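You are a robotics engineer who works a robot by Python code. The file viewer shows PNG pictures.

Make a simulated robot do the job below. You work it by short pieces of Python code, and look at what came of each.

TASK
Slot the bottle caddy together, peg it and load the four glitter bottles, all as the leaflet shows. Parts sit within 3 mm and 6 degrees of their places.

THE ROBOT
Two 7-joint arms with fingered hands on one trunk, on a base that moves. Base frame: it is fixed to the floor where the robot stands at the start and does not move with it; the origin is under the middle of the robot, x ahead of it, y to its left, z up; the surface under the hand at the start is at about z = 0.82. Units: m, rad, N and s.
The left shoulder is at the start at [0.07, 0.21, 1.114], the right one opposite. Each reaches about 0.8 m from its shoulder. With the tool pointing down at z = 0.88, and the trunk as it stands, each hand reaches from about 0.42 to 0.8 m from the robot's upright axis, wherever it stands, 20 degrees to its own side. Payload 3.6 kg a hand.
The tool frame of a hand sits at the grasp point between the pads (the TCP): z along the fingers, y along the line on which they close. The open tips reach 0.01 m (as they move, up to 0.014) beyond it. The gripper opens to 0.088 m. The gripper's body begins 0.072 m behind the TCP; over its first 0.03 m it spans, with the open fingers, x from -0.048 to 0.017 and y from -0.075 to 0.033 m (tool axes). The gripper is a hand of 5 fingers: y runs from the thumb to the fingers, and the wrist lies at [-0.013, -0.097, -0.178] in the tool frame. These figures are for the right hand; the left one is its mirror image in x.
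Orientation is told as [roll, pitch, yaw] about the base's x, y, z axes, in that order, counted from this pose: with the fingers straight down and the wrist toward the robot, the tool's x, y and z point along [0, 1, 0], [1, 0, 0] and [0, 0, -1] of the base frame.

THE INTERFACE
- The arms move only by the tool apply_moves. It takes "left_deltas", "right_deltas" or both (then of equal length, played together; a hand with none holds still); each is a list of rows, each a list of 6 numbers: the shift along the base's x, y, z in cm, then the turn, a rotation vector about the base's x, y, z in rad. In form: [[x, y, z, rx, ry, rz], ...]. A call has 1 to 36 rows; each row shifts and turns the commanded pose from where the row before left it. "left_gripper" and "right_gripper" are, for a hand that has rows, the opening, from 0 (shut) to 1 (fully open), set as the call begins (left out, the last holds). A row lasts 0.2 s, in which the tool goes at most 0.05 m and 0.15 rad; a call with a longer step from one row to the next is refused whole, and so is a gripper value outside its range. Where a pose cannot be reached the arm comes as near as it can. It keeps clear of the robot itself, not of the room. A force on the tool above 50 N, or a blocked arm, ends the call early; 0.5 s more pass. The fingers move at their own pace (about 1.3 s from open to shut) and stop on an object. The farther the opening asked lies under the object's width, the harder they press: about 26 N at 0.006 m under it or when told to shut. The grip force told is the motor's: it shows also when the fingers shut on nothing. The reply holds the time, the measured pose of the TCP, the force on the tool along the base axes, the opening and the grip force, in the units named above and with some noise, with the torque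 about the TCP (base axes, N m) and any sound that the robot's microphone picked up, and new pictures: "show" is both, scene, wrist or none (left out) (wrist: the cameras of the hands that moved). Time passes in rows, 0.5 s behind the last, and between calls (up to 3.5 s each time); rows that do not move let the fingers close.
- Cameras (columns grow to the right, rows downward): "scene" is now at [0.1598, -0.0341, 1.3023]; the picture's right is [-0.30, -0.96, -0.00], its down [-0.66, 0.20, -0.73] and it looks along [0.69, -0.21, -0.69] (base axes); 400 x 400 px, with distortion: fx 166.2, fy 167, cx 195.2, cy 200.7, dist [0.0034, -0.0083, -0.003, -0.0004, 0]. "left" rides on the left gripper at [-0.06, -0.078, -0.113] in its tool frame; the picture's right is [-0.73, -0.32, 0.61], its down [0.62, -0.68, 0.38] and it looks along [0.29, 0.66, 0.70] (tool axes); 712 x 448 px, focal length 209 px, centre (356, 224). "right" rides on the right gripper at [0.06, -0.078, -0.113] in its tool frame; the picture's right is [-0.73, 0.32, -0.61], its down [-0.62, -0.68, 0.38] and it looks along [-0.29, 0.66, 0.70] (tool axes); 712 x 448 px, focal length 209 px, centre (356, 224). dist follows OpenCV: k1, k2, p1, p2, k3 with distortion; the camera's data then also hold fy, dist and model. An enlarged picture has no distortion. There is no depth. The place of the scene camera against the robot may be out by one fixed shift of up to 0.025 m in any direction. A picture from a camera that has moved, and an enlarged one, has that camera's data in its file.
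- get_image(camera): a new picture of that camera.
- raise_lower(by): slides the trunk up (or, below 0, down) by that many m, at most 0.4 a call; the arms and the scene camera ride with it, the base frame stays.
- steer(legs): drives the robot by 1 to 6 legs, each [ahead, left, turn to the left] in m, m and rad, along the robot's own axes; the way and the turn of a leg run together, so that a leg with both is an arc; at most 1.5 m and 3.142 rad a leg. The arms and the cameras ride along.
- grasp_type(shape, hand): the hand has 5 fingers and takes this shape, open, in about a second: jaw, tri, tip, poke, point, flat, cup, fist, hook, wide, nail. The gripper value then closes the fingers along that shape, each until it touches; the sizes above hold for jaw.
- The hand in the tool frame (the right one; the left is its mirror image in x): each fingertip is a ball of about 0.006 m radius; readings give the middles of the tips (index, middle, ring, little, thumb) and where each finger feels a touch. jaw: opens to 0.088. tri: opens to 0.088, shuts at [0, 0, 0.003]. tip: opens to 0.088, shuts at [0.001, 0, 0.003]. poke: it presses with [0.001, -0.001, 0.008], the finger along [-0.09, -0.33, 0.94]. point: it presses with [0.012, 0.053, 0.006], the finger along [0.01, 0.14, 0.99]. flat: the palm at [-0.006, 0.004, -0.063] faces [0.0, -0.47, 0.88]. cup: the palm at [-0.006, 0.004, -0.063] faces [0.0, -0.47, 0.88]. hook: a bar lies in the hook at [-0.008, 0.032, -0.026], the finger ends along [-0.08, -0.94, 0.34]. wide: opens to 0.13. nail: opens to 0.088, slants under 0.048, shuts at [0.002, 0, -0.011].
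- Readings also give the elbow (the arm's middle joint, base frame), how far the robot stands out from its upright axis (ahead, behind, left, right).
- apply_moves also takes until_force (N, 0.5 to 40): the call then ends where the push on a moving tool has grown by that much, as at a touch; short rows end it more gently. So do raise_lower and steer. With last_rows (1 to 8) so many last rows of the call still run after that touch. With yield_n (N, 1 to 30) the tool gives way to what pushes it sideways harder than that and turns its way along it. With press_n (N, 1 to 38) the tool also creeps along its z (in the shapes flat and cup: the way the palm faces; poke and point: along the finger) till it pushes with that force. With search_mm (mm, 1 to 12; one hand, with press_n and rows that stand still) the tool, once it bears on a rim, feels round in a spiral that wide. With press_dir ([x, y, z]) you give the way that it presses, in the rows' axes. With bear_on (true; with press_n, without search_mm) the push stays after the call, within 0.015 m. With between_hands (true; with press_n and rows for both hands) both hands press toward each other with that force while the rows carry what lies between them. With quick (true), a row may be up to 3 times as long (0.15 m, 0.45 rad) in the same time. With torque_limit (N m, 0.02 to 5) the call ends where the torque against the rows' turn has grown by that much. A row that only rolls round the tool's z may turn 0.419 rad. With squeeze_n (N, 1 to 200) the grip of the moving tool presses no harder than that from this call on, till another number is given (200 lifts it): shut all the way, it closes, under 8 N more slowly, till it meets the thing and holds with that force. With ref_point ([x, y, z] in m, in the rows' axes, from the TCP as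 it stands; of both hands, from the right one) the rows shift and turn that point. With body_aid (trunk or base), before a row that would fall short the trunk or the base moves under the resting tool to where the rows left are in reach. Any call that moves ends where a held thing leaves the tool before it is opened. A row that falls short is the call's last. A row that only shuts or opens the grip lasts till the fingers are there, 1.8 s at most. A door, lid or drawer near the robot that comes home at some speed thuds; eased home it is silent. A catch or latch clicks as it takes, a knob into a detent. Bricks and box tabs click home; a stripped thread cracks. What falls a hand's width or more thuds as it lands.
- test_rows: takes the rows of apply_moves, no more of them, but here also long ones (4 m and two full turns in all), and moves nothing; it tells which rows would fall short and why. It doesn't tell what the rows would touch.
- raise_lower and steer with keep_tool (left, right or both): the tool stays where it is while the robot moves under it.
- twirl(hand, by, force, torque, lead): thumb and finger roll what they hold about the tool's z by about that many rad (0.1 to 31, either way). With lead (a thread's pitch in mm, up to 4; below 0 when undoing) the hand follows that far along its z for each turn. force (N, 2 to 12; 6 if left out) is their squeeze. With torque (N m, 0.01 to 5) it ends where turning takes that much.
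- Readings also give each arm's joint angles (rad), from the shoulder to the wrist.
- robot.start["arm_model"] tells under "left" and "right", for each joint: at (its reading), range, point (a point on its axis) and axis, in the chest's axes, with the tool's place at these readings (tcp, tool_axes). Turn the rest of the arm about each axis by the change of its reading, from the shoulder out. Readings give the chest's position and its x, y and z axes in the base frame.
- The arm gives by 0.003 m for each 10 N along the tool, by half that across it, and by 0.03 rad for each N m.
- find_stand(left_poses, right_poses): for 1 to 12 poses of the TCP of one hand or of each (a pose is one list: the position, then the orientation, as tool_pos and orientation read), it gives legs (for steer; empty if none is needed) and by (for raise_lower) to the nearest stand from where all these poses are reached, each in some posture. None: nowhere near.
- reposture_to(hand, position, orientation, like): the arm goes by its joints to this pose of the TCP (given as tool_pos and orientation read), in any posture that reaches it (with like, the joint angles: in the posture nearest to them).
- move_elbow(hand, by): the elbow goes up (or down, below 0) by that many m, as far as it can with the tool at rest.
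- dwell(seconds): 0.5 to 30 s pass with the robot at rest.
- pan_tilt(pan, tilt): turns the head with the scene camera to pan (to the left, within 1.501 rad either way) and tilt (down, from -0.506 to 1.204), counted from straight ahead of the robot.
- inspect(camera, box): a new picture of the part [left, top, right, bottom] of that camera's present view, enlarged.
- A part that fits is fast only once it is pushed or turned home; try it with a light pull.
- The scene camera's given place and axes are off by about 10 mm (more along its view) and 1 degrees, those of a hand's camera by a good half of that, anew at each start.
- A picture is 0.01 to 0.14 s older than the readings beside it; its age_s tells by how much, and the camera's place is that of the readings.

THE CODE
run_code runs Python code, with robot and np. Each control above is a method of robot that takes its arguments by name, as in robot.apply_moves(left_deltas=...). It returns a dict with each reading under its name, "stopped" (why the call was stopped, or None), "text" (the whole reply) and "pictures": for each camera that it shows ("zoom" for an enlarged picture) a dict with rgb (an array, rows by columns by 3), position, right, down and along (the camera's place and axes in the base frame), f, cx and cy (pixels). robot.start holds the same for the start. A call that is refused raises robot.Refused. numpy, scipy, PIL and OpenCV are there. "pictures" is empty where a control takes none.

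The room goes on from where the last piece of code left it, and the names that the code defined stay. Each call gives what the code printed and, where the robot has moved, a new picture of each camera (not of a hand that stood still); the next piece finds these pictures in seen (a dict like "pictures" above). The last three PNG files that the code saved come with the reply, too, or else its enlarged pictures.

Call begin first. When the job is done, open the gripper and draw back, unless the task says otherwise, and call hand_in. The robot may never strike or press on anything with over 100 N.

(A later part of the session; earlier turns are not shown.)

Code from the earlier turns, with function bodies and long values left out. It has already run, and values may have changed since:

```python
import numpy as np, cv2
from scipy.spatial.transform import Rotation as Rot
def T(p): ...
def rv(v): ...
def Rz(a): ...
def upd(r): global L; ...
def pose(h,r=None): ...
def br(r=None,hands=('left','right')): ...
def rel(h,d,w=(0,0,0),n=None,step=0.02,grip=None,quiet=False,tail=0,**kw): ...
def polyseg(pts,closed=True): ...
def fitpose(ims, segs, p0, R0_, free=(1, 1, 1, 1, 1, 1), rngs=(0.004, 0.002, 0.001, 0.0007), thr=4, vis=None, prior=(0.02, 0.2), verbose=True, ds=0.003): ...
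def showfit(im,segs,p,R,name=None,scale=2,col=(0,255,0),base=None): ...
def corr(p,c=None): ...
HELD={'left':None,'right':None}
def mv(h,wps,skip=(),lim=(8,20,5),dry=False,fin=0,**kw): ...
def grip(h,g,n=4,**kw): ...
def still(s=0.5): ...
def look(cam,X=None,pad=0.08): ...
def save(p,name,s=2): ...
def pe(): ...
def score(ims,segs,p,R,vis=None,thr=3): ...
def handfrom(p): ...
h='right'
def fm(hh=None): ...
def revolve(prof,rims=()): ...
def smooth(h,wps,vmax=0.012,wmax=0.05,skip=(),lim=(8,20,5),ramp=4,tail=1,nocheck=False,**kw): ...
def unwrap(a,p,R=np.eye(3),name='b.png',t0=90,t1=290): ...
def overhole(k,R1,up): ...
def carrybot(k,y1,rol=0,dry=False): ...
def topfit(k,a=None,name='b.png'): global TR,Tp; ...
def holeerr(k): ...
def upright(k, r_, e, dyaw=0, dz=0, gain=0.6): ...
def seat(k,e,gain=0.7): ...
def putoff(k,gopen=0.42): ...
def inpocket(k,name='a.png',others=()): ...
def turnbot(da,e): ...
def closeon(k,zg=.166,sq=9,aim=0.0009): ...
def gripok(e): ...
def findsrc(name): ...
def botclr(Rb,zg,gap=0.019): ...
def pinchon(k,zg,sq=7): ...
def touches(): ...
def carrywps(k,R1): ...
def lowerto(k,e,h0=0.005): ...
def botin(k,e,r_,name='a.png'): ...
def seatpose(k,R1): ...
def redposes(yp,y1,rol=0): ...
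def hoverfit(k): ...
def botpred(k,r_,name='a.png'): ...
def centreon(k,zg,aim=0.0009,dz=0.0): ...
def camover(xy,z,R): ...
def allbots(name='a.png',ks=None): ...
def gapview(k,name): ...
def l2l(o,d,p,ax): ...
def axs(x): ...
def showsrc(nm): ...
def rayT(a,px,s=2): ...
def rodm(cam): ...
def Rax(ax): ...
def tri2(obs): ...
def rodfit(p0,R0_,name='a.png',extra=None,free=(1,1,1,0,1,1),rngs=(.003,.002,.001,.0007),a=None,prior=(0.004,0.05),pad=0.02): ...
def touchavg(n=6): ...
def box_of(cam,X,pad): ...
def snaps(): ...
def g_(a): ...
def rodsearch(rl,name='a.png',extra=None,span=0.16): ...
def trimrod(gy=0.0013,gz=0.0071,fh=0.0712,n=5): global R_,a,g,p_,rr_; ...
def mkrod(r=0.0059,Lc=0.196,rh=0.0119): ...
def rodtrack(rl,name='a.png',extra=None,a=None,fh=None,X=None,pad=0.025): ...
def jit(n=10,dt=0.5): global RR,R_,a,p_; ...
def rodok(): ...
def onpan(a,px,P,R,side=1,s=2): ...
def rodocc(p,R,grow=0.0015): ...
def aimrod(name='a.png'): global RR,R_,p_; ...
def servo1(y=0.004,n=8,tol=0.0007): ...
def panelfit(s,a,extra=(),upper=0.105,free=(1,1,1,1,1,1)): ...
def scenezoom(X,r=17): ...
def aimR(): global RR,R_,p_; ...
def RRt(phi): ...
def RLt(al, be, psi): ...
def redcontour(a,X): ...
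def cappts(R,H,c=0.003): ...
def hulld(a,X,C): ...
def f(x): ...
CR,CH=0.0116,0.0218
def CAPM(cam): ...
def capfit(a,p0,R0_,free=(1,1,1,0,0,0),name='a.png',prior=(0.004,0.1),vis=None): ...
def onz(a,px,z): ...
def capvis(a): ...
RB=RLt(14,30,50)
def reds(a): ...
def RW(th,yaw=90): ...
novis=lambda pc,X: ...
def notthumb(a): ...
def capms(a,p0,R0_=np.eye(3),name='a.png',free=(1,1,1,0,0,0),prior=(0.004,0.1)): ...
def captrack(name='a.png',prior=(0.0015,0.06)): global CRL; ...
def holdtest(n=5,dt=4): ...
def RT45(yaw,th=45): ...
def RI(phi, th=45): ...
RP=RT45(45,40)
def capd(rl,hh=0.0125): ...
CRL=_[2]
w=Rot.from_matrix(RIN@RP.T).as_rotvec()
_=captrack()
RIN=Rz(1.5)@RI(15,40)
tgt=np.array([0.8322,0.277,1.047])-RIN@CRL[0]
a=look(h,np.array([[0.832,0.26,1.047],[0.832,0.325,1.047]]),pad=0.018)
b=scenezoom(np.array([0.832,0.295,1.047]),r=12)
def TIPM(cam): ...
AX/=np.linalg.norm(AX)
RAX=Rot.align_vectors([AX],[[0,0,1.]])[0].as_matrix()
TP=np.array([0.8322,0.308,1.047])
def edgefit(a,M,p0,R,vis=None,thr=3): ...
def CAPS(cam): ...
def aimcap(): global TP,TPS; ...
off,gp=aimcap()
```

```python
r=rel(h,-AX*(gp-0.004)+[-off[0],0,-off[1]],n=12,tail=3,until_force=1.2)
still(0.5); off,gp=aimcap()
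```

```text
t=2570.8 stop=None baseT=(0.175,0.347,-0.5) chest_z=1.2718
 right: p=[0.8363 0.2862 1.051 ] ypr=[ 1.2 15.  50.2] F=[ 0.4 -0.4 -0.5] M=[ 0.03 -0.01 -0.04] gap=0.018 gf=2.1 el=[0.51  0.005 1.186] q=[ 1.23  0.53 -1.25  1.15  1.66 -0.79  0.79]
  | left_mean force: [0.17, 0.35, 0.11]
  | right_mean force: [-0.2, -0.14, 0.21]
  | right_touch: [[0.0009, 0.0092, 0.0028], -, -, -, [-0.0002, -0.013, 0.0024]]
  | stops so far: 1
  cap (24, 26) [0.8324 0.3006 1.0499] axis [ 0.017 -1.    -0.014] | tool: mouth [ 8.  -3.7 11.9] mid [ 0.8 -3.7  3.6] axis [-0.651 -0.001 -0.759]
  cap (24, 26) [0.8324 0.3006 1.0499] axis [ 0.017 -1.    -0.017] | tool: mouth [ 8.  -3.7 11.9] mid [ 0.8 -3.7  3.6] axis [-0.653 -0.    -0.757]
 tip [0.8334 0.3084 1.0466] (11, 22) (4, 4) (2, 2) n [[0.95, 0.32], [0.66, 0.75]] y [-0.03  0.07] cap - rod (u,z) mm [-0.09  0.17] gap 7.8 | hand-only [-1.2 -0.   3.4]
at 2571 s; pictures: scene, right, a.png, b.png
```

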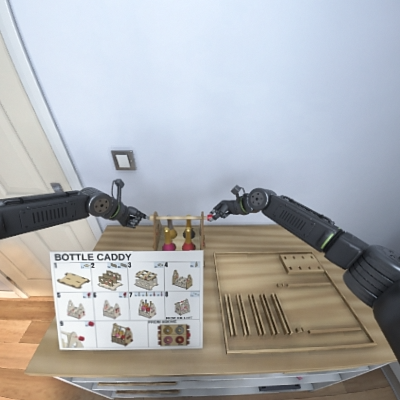

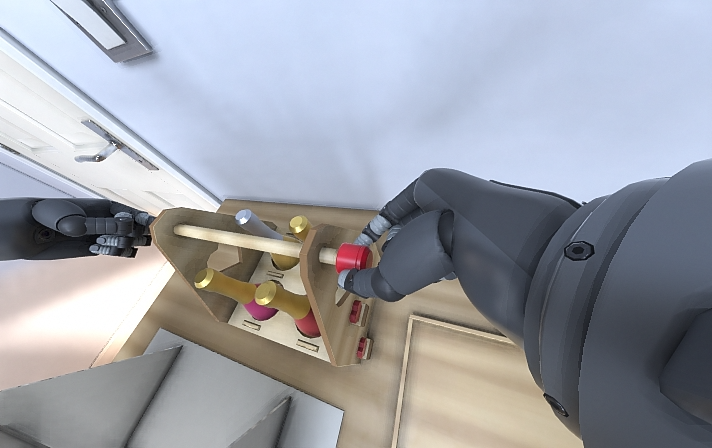

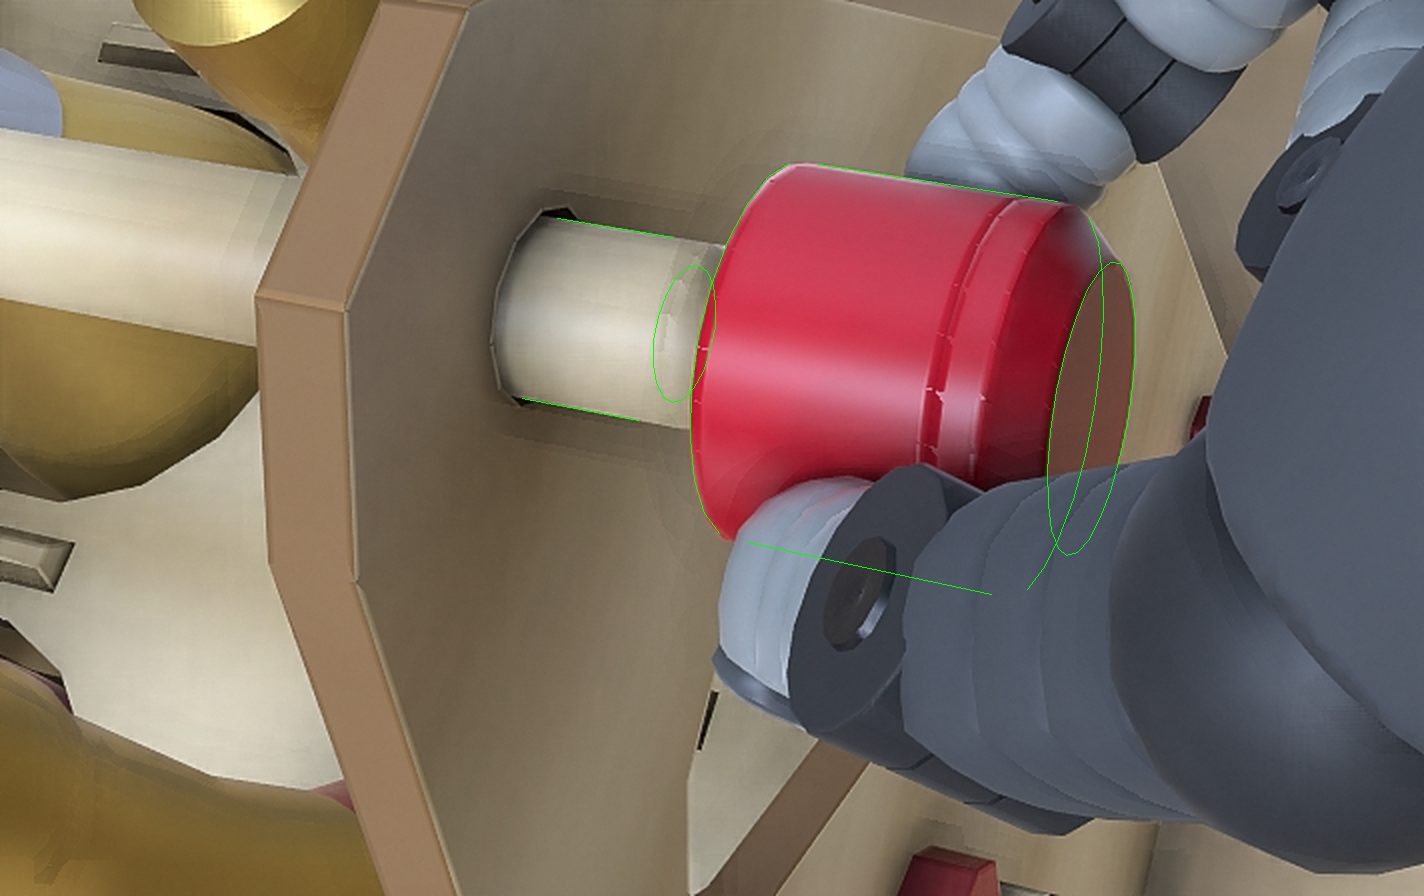

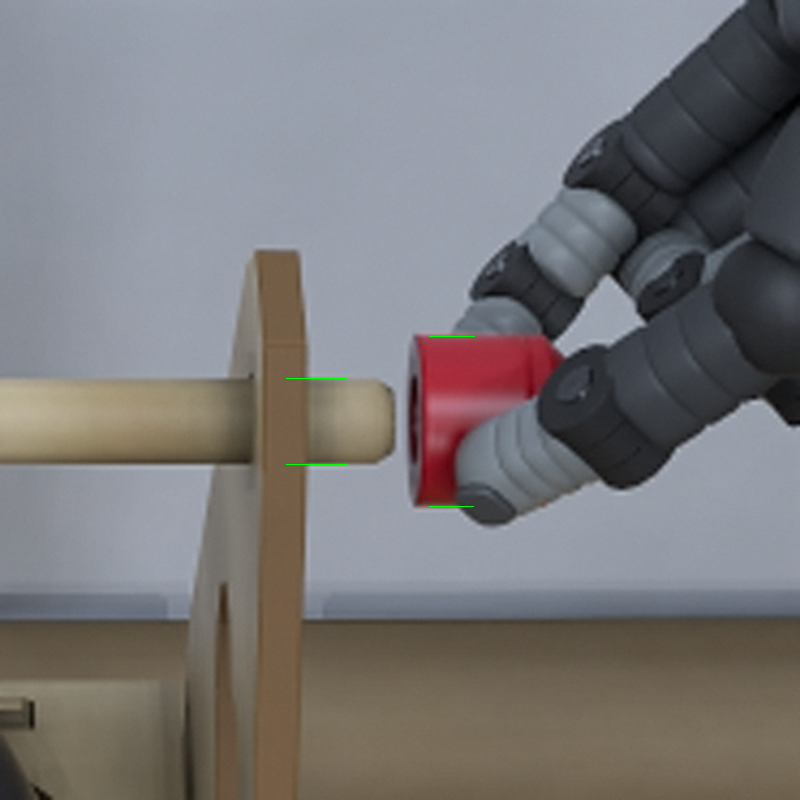

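```python
def capview():
    a=look(h,np.array([[0.832,0.285,1.047],[0.832,0.325,1.047]]),pad=0.018); save(a,'a.png')
    save(scenezoom(np.array([0.832,0.300,1.047]),r=12),'b.png')
    save(scenezoom(np.array([0.83,0.42,1.0]),r=36),'c.png')
r=rel(h,-AX*0.009,n=18,tail=3,until_force=1.3); print(r['text'][-400:])
captrack(None); capview()
```

```text
t=2575.9 stop=stopped in row 20 (right hand): the force on the tool changed by as much as was asked; the commanded pose now lies on the row's line, as far along as the tool got baseT=(0.175,0.347,-0.5) chest_z=1.2709
 right: p=[0.835  0.2963 1.0493] ypr=[ 1.2 15.  50.2] F=[ 0.2 -1.7 -0.5] M=[-0.    0.01  0.  ] gap=0.0181 gf=1.8 el=[0.513 0.009 1.192] q=[ 1.25  0.52 -1.3   1.15  1.68 -0.77  0.81]
  | left_mean force: [0.63, 1.02, 0.58]
  | left_touch: [[-0.002, -0.0023, 0.0071], -, -, -, -]
  | right_mean force: [-0.35, -1.66, -0.07]
  | right_touch: [[-0.0003, 0.0089, 0.0028], -, -, -, [-0.0006, -0.0126, 0.002]]
  | stops so far: 1
  | stopped in row 20 (right hand): the force on the tool changed by as much as was asked; the commanded pose now lies on the row's line, as far along as the tool got
12, 0.2453, -0.429]
stands out: [0.711, 0.267, 0.485, 0.41]
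chest position: [0.3035, 0.2448, 1.2709]
chest axes: [[0.9127, -0.4087, -0.0037], [0.4087, 0.9127, -0.0004], [0.0035, -0.0012, 1.0]]
head pan, tilt: [0.002, 0.6]
stops so far: 1
stopped in row 20 (right hand): the force on the tool changed by as much as was asked; the commanded pose now lies on the row's line, as far along as the tool got
  cap (24, 26) [0.8318 0.3082 1.0493] axis [ 0.033 -0.999  0.002] | tool: mouth [ 7.3 -3.7 11.7] mid [ 0.3 -3.6  3.2] axis [-0.636  0.01  -0.772]
at 2576 s; pictures: scene, right, a.png, b.png, c.png
```

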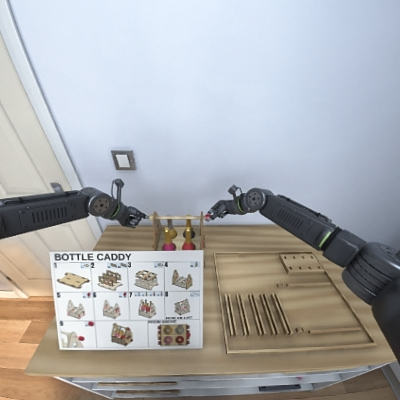

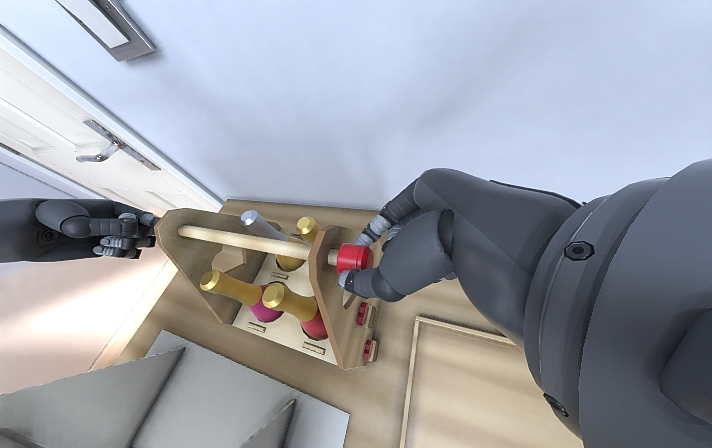

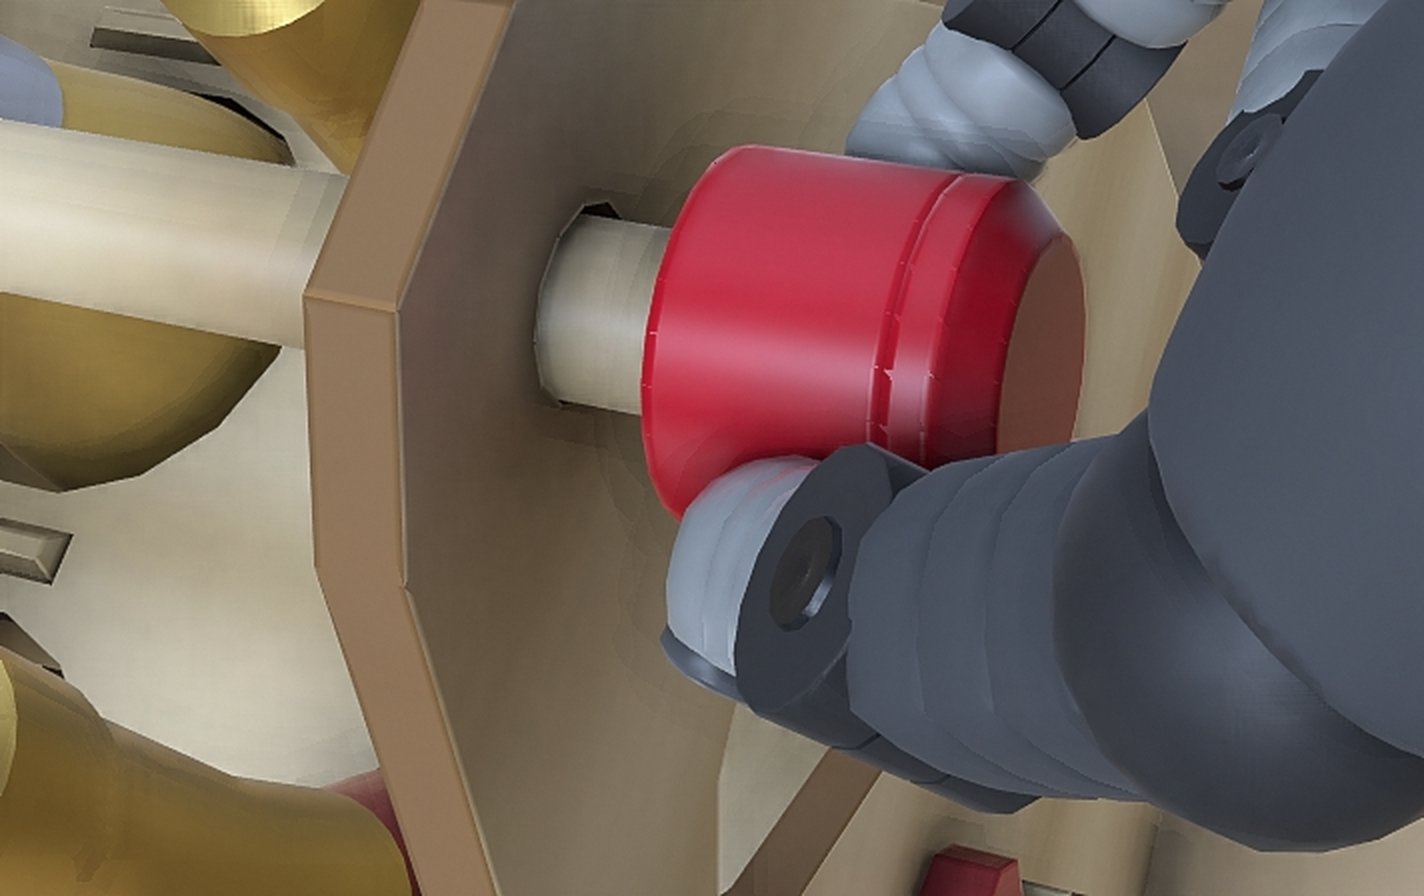

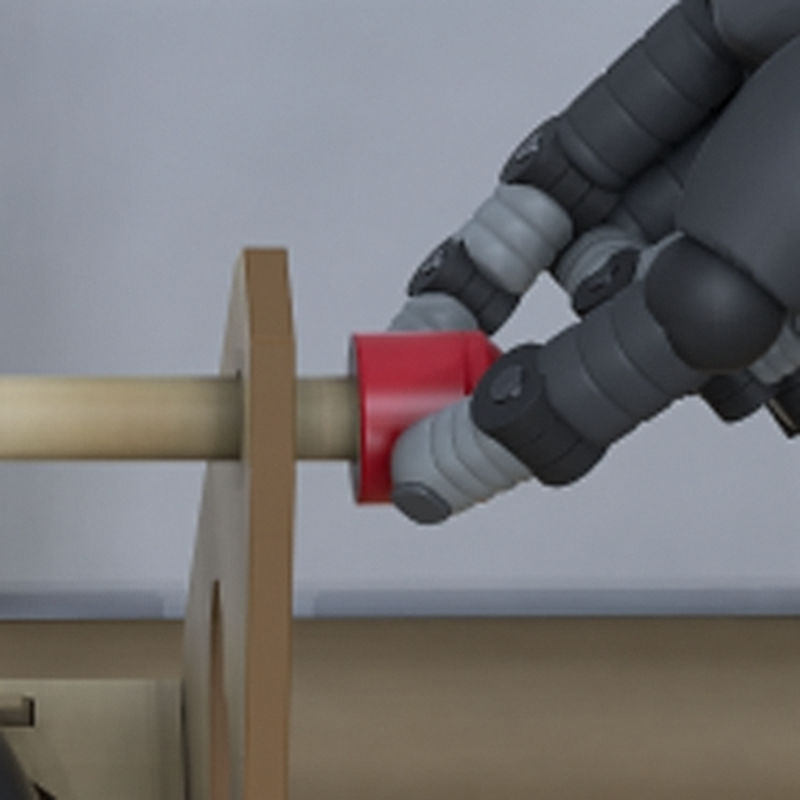

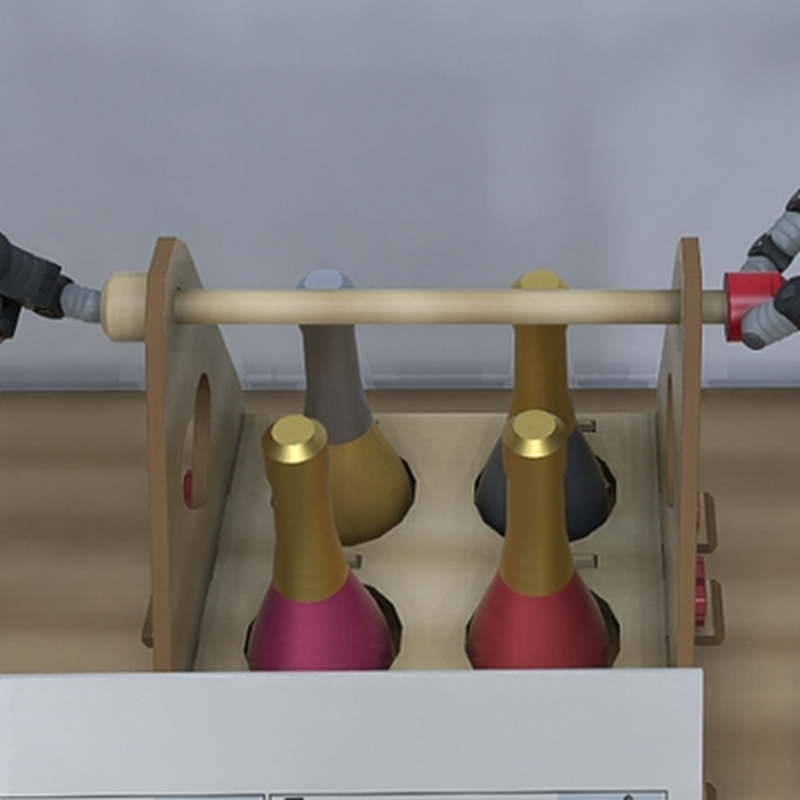

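```python
r=grip(h,0.0,n=3,squeeze_n=7,quiet=True); print(touches())
r=rel(h,-AX*0.005,n=12,tail=3,until_force=4.0); print([l for l in r['text'].split('\n') if 'sound' in l or 'click' in l])
print(L['left_fingertips'][0],pose('left')[0])
captrack(None); capview()
```

```text
[[0.0015, 0.0087, 0.0033], None, None, None, [0.0001, -0.0134, 0.0015]]
t=2580.6 stop=None baseT=(0.175,0.347,-0.5) chest_z=1.2709
 right: p=[0.8351 0.2988 1.0513] ypr=[ 1.2 15.1 50. ] F=[-1.  -2.1  0.6] M=[-0.03  0.03 -0.01] gap=0.018 gf=6.9 el=[0.511 0.014 1.192] q=[ 1.25  0.51 -1.3   1.14  1.67 -0.77  0.82]
  | left_mean force: [1.37, 3.13, 0.15]
  | left_touch: [[-0.0032, 0.0018, 0.0086], -, -, -, -]
  | right_mean force: [-1.84, -3.03, 0.19]
  | right_touch: [[0.0, 0.0096, 0.0031], -, -, -, [0.0, -0.0136, 0.0021]]
  | stops so far: 1
[]
[-0.002, 0.0007, 0.0024] [0.827  0.5259 1.0491]
  cap (22, 23) [0.8321 0.3126 1.0497] axis [ 0.046 -0.997  0.065] | tool: mouth [ 7.1 -3.3 11.1] mid [ 0.7 -3.3  2.2] axis [-0.587  0.006 -0.81 ]
at 2581 s; pictures: scene, right, a.png, b.png, c.png
```

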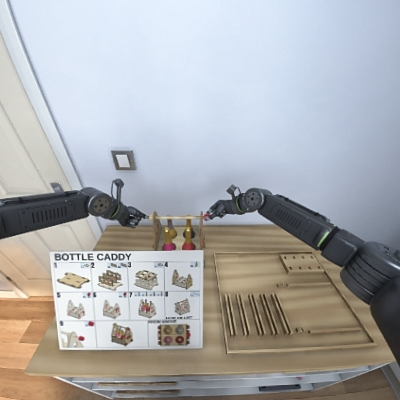

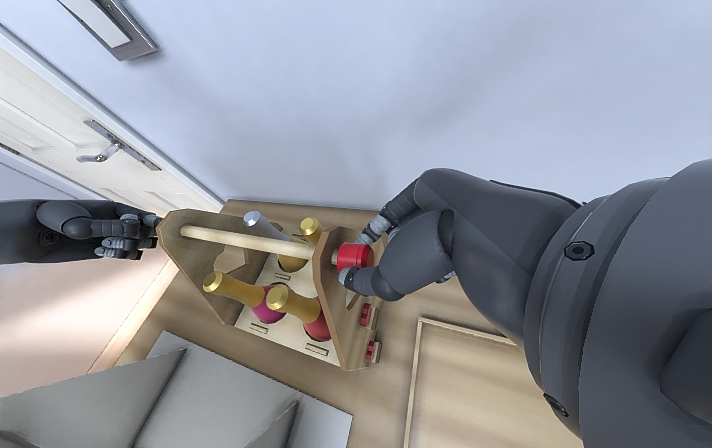

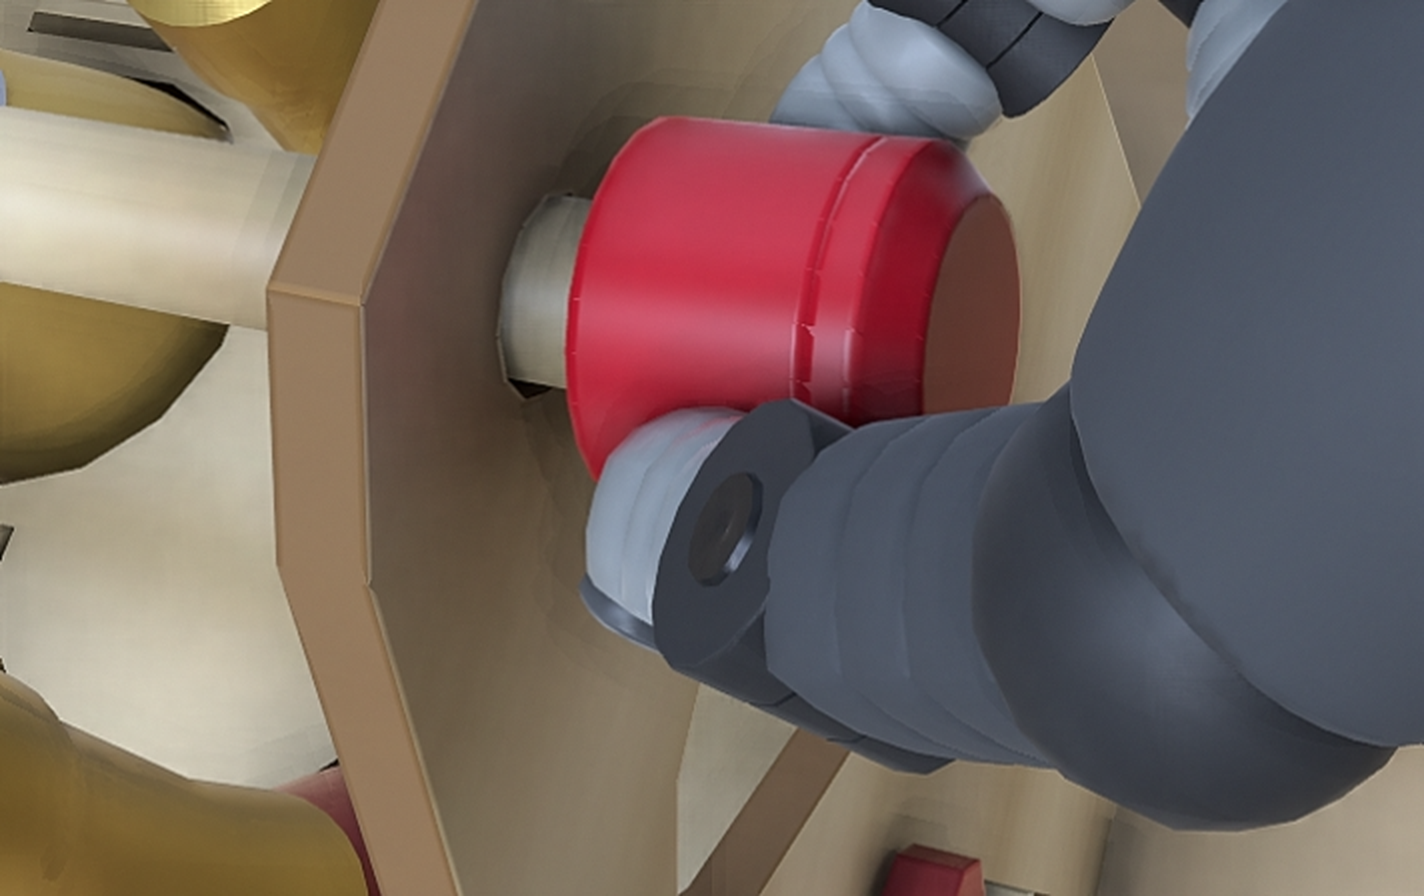

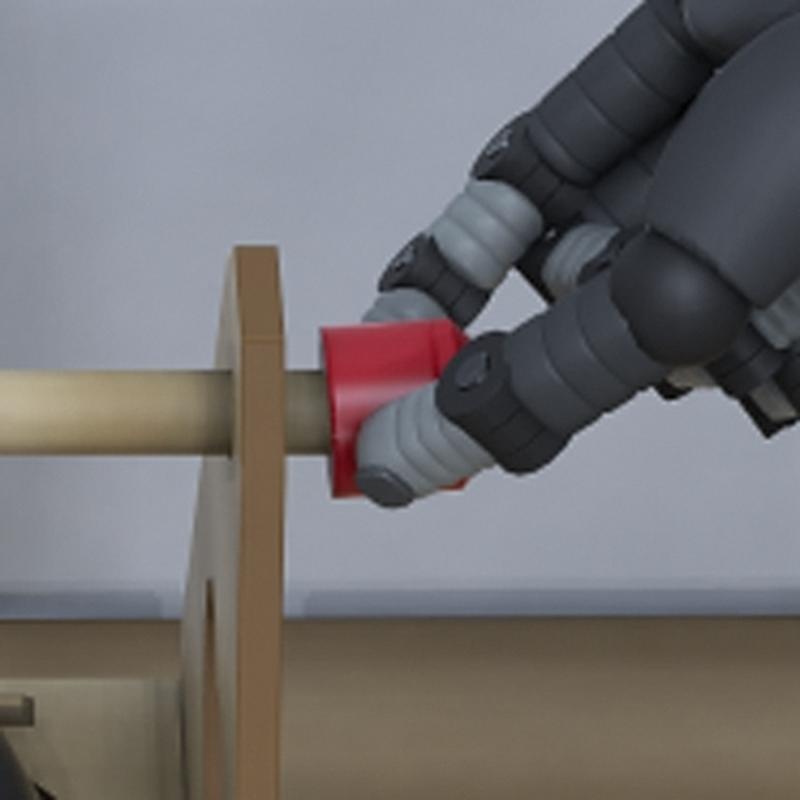

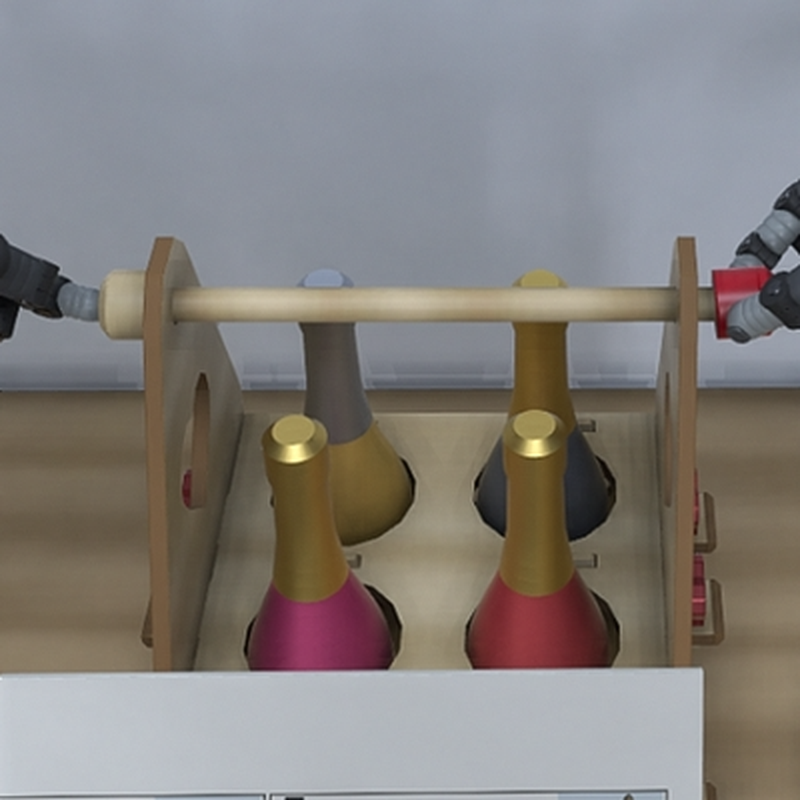

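```python
r=rel(h,[-0.0005,0,-0.0009],n=2,tail=1,quiet=True)
r=rel(h,-AX*0.005,n=12,tail=3,until_force=4.0); print([l for l in r['text'].split('\n') if 'sound' in l or 'click' in l])
print(L['left_fingertips'][0],pose('left')[0],fm())
captrack(None); capview()
```

```text
t=2585.2 stop=None baseT=(0.175,0.347,-0.5) chest_z=1.2709
 right: p=[0.8364 0.3036 1.0494] ypr=[ 1.1 15.1 50. ] F=[-0.8 -7.   1.8] M=[0.04 0.02 0.03] gap=0.0183 gf=7.8 el=[0.511 0.016 1.19 ] q=[ 1.25  0.5  -1.3   1.14  1.66 -0.76  0.82]
  | left_mean force: [3.06, 6.28, 1.01]
  | left_touch: [[-0.0052, -0.0029, 0.0064], -, -, -, -]
  | right_mean force: [-3.76, -5.96, 1.07]
  | right_touch: [[-0.0002, 0.0093, 0.0031], -, -, -, [-0.0003, -0.0132, 0.0019]]
  | stops so far: 1
[]
[-0.0022, -0.0034, 0.0008] [0.8272 0.5266 1.0489] [-1.003  -6.9752  1.07  ]
  cap (19, 21) [0.8328 0.3148 1.0479] axis [ 0.033 -0.999 -0.007] | tool: mouth [ 6.8 -3.3  9.8] mid [-0.3 -3.1  1.4] axis [-0.644  0.014 -0.765]
at 2585 s; pictures: scene, a.png, b.png, c.png
```

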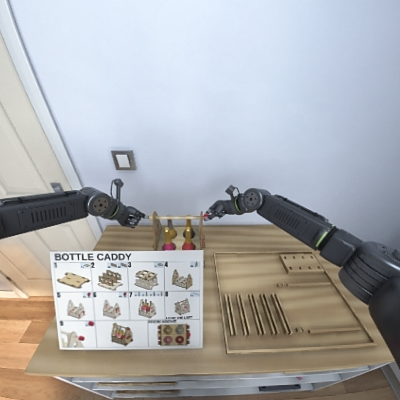

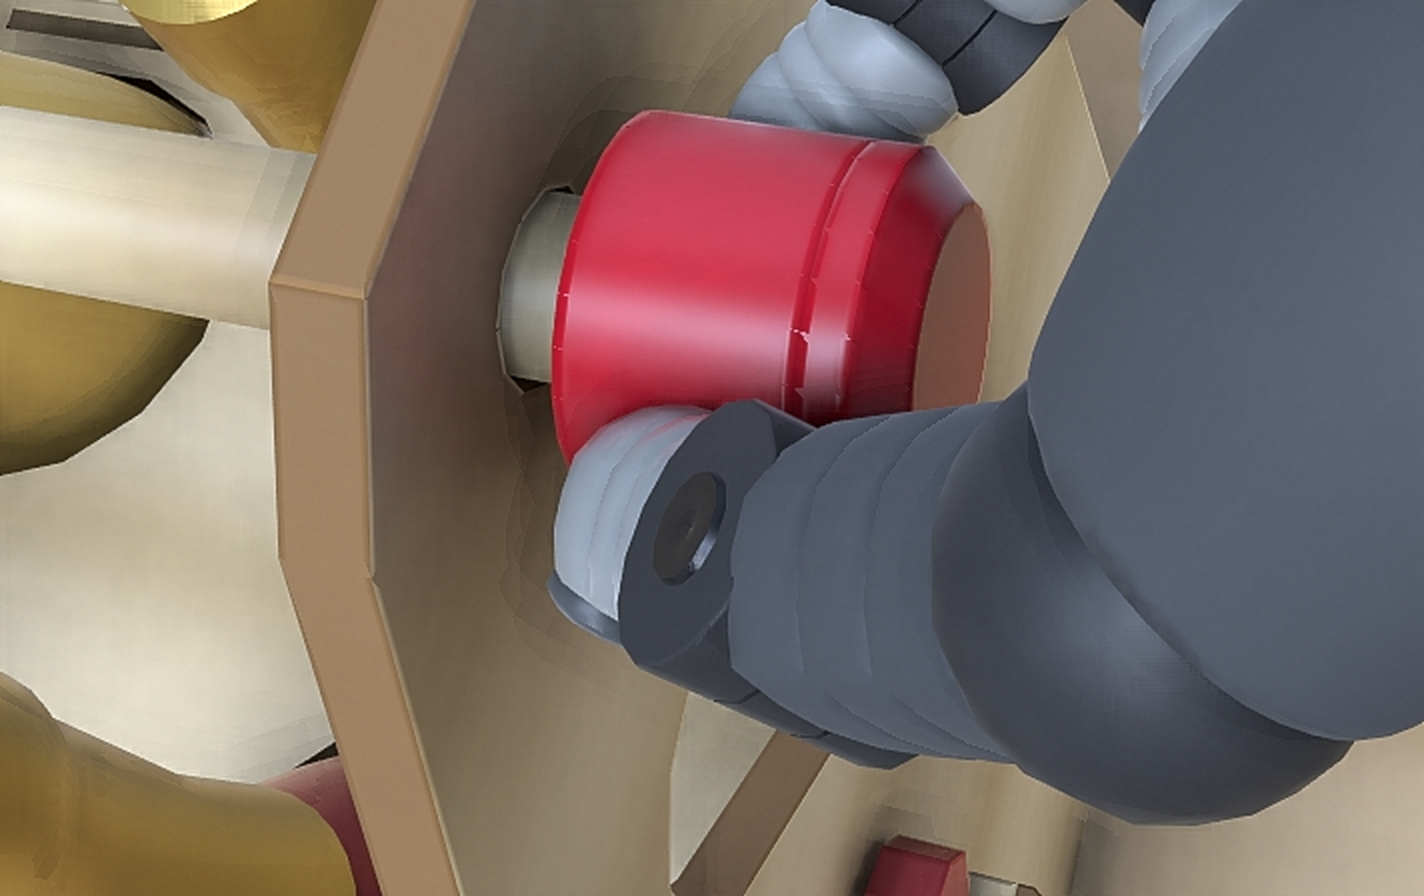

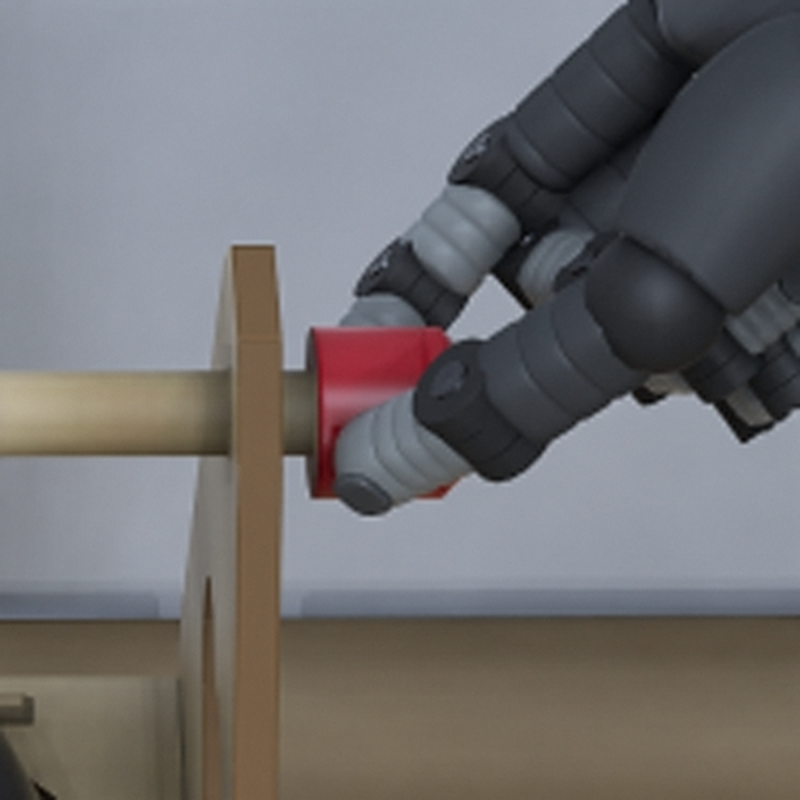

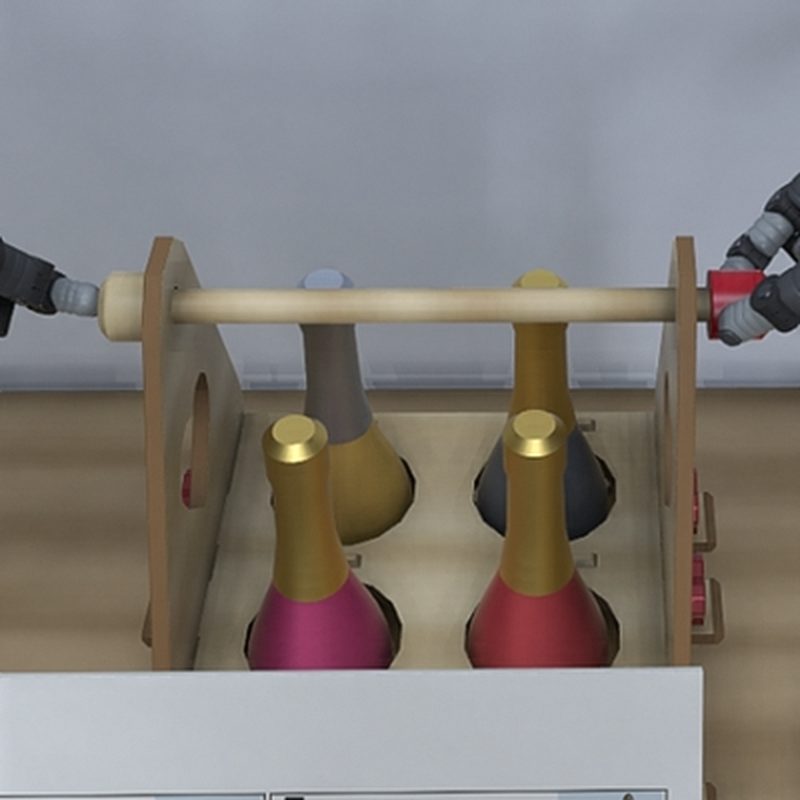

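```python
a=look('left',np.array([[0.8295,0.52,1.046],[0.83,0.535,1.047]]),pad=0.022); save(a,'a.png')
r=rel(h,AX*0.0035,n=5,tail=3); print(fm())
r=grip(h,0.42,n=5); HELD[h]=None
r=rel(h,AX*0.03+[0,0,0.005],n=8,tail=2,until_force=2)
print(L['left_fingertips'][0],pose('left')[0])
save(scenezoom(np.array([0.832,0.300,1.047]),r=12),'b.png')
save(scenezoom(np.array([0.83,0.42,1.0]),r=36),'c.png')
```

```text
t=2587.4 stop=None baseT=(0.175,0.347,-0.5) chest_z=1.2709
 right: p=[0.8357 0.3024 1.0482] ypr=[ 1.1 15.1 50. ] F=[-0.8 -3.5  0.1] M=[0.01 0.   0.02] gap=0.0183 gf=6.9 el=[0.515 0.012 1.192] q=[ 1.25  0.5  -1.3   1.15  1.66 -0.76  0.82]
  | left_mean force: [1.72, 4.31, -0.27]
  | left_touch: [[-0.0057, -0.004, 0.007], -, -, -, -]
  | right_mean force: [-2.13, -4.09, 0.18]
  | right_touch: [[-0.0005, 0.0098, 0.0033], -, -, -, [0.0001, -0.013, 0.0018]]
  | stops so far: 1
[-0.2771 -4.6031  0.18  ]
t=2589.6 stop=None baseT=(0.175,0.347,-0.5) chest_z=1.2709
 right: p=[0.8354 0.3039 1.0482] ypr=[ 1.3 15.1 50.2] F=[0.3 0.6 0.9] M=[-0.03  0.03  0.02] gap=0.0366 gf=0.1 el=[0.515 0.012 1.192] q=[ 1.25  0.5  -1.3   1.15  1.66 -0.76  0.83]
  | left_mean force: [0.93, 1.47, 0.13]
  | left_touch: [[-0.0047, -0.0058, 0.0062], -, -, -, -]
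  | right_mean force: [-0.37, -0.78, -0.19]
  | stops so far: 1
t=2591.9 stop=None baseT=(0.175,0.347,-0.5) chest_z=1.2709
 right: p=[0.836  0.2733 1.0538] ypr=[ 1.3 15.  50.2] F=[-0.3 -0.5  0. ] M=[ 0.02 -0.04 -0.01] gap=0.0366 gf=0.0 el=[ 0.506 -0.002  1.187] q=[ 1.24  0.56 -1.26  1.15  1.7  -0.8   0.76]
  | left_mean force: [0.06, 0.53, -0.17]
  | left_touch: [[-0.0047, -0.0037, 0.0058], -, -, -, -]
  | right_mean force: [0.12, -0.09, 0.05]
  | stops so far: 1
[-0.0034, -0.0051, -0.0003] [0.8277 0.5255 1.0481]
at 2592 s; pictures: scene, right, a.png, b.png, c.png
```

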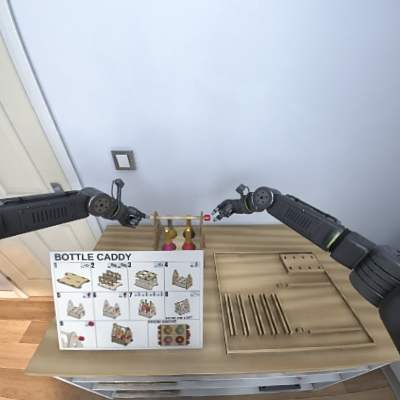

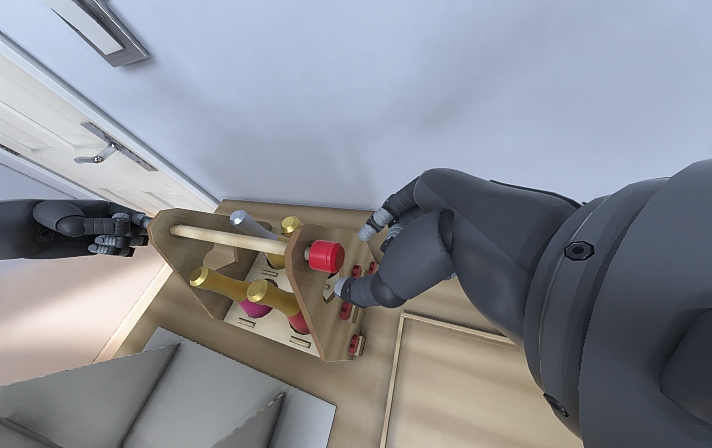

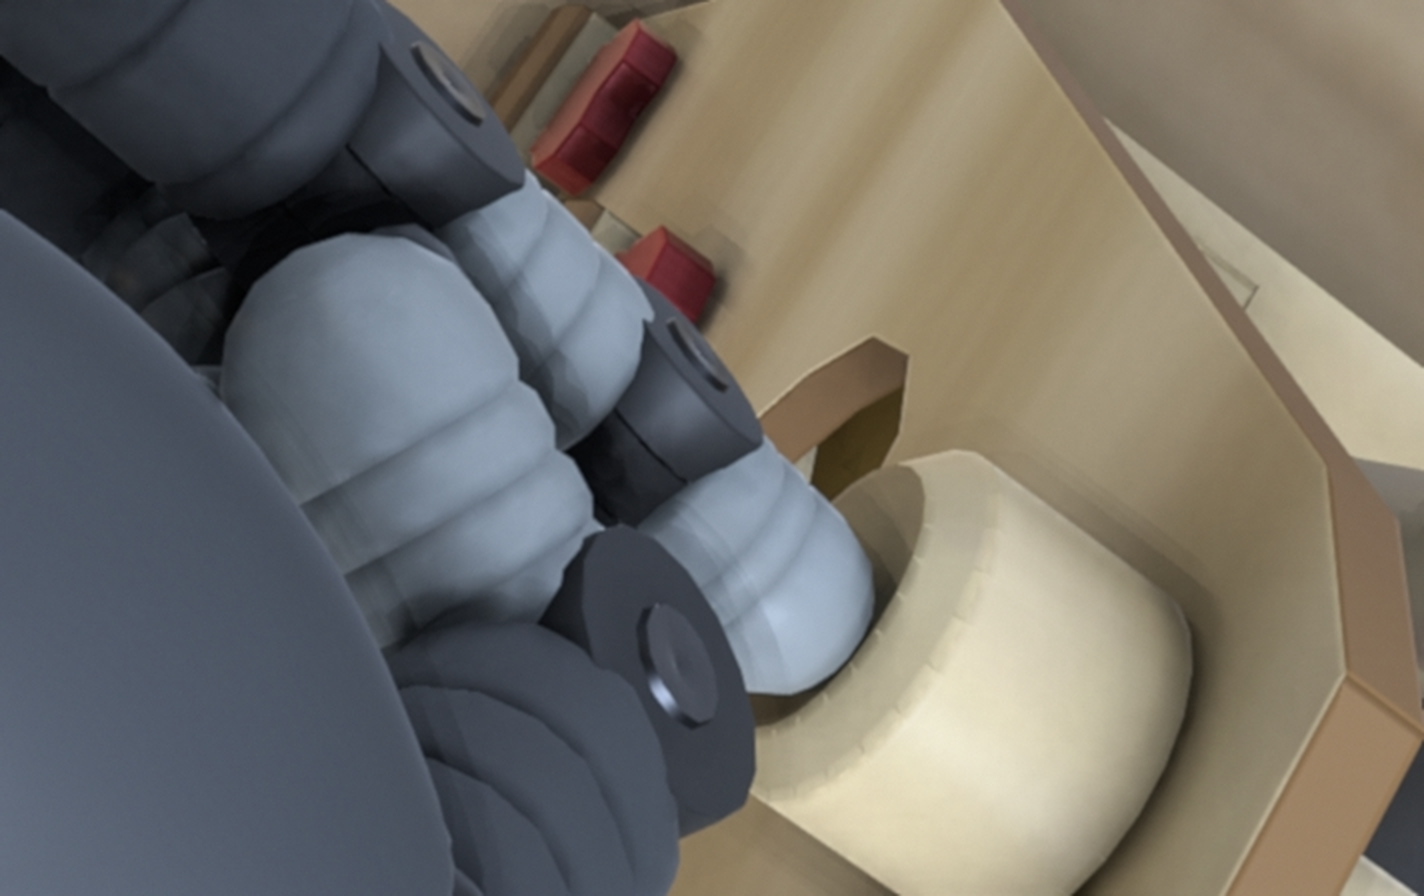

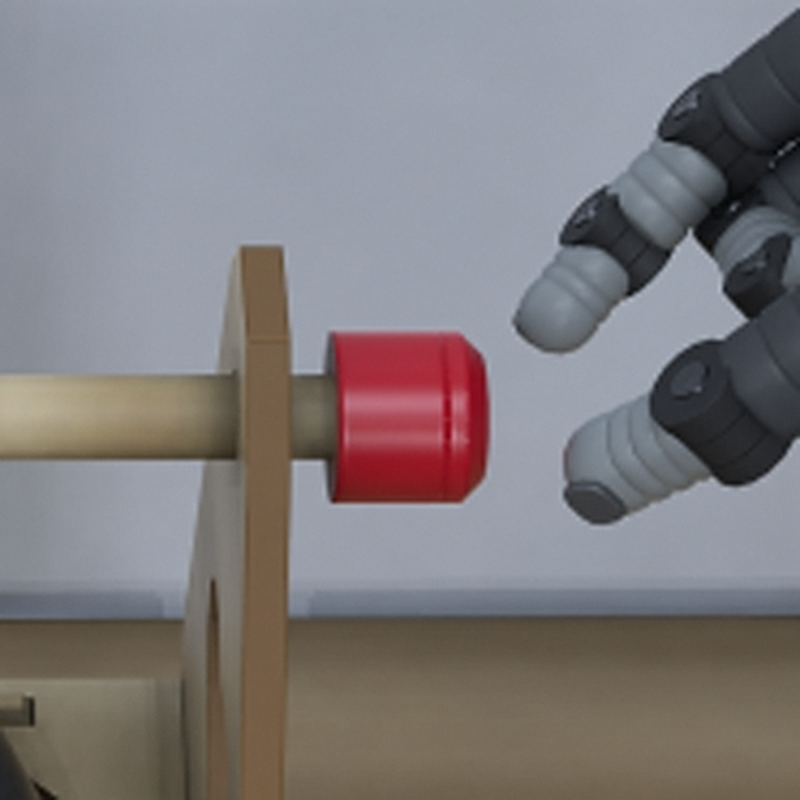

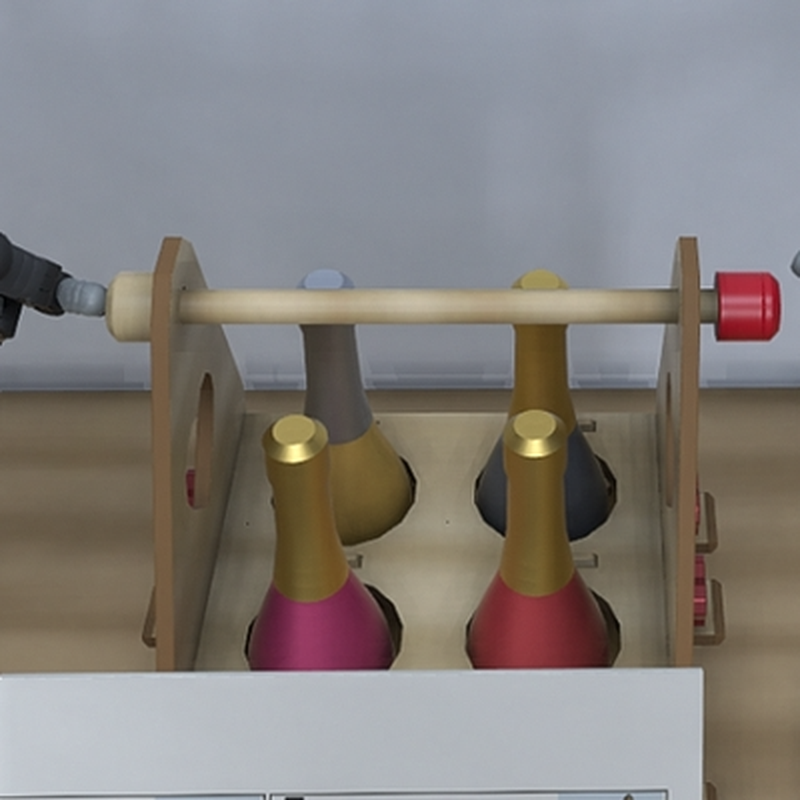

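```python
r=rel('left',[0,0.018,0],n=6,tail=1,grip=0.0,squeeze_n=200); print(L['left_fingertips'][0])
r=rel(h,[0,-0.02,0],n=4,tail=1,quiet=True)
upd(robot.grasp_type(shape='poke',hand=h)); grip(h,0.0,n=4,squeeze_n=200,quiet=True); print(L[h+'_fingertips'])
def aimdir(R,f,d): 
    f=R@f/np.linalg.norm(f); return Rot.align_vectors([d],[f])[0].as_matrix()@R
fL=np.array([0.09,-0.33,0.94]); fR=np.array([-0.09,-0.33,0.94])
print('push dir in left tool',(RB.T@AX).round(2))
for frac in(0.5,1):
    d=AX*frac+(RB@fL)*(1-frac); RB2=aimdir(RB,fL,d/np.linalg.norm(d)); print(frac,(RB2.T@AX).round(2)); mv('left',(np.array([0.8285,0.542,1.047]),RB2),dry=True,skip=('head',))
for phi in(15,35):
    RR2=aimdir(RRt(phi),fR,-AX); print(phi); mv(h,(np.array([0.833,0.27,1.048]),RR2),dry=True,skip=('rod',))
```

```text
t=2593.5 stop=None baseT=(0.175,0.347,-0.5) chest_z=1.2709
 left: p=[0.8265 0.5426 1.0488] ypr=[ 44.7  41.7 -48.5] F=[ 0.4 -0.2 -0.4] M=[ 0.01 -0.02  0.01] gap=0.0 gf=0.1 el=[0.471 0.765 1.281] q=[ 1.67  0.83 -1.96  1.41  1.77 -0.61  1.84]
  | stops so far: 1
[-0.002, 0.0, 0.003]
[[0.0018, 0.001, 0.0029], [-0.0064, -0.0029, -0.0394], [-0.0213, -0.0059, -0.0458], [-0.0315, -0.0079, -0.0517], [0.0049, -0.002, -0.0351]]
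push dir in left tool [-0.14 -0.52  0.84]
0.5 [-0.03 -0.43  0.9 ]
check {'hand': (23, 'EL', 42), 'arm': (72, 'leaf'), 'held': (999,), 'margin': 0.62, 'err': 0.0, 'q': array([ 1.58,  0.86, -1.88,  1.38,  1.91, -0.56,  1.74])} 
1 [ 0.09 -0.33  0.94]
check {'hand': (23, 'EL', 42), 'arm': (51, 'leaf'), 'held': (999,), 'margin': 0.62, 'err': 0.0, 'q': array([ 1.47,  0.89, -1.77,  1.36,  2.07, -0.51,  1.63])} 
15
check {'hand': (38, 'ER', 42), 'arm': (148, 'leaf'), 'held': (999,), 'margin': 0.64, 'err': 0.0002, 'q': array([ 0.66,  0.57, -0.83,  1.47,  0.92, -0.19,  1.7 ])} 
35
check {'hand': (38, 'ER', 42), 'arm': (152, 'leaf'), 'held': (999,), 'margin': 0.62, 'err': 0.0001, 'q': array([ 0.98,  0.7 , -1.19,  1.51,  0.99, -0.39,  2.15])}
at 2597 s; pictures: scene, right, left
```

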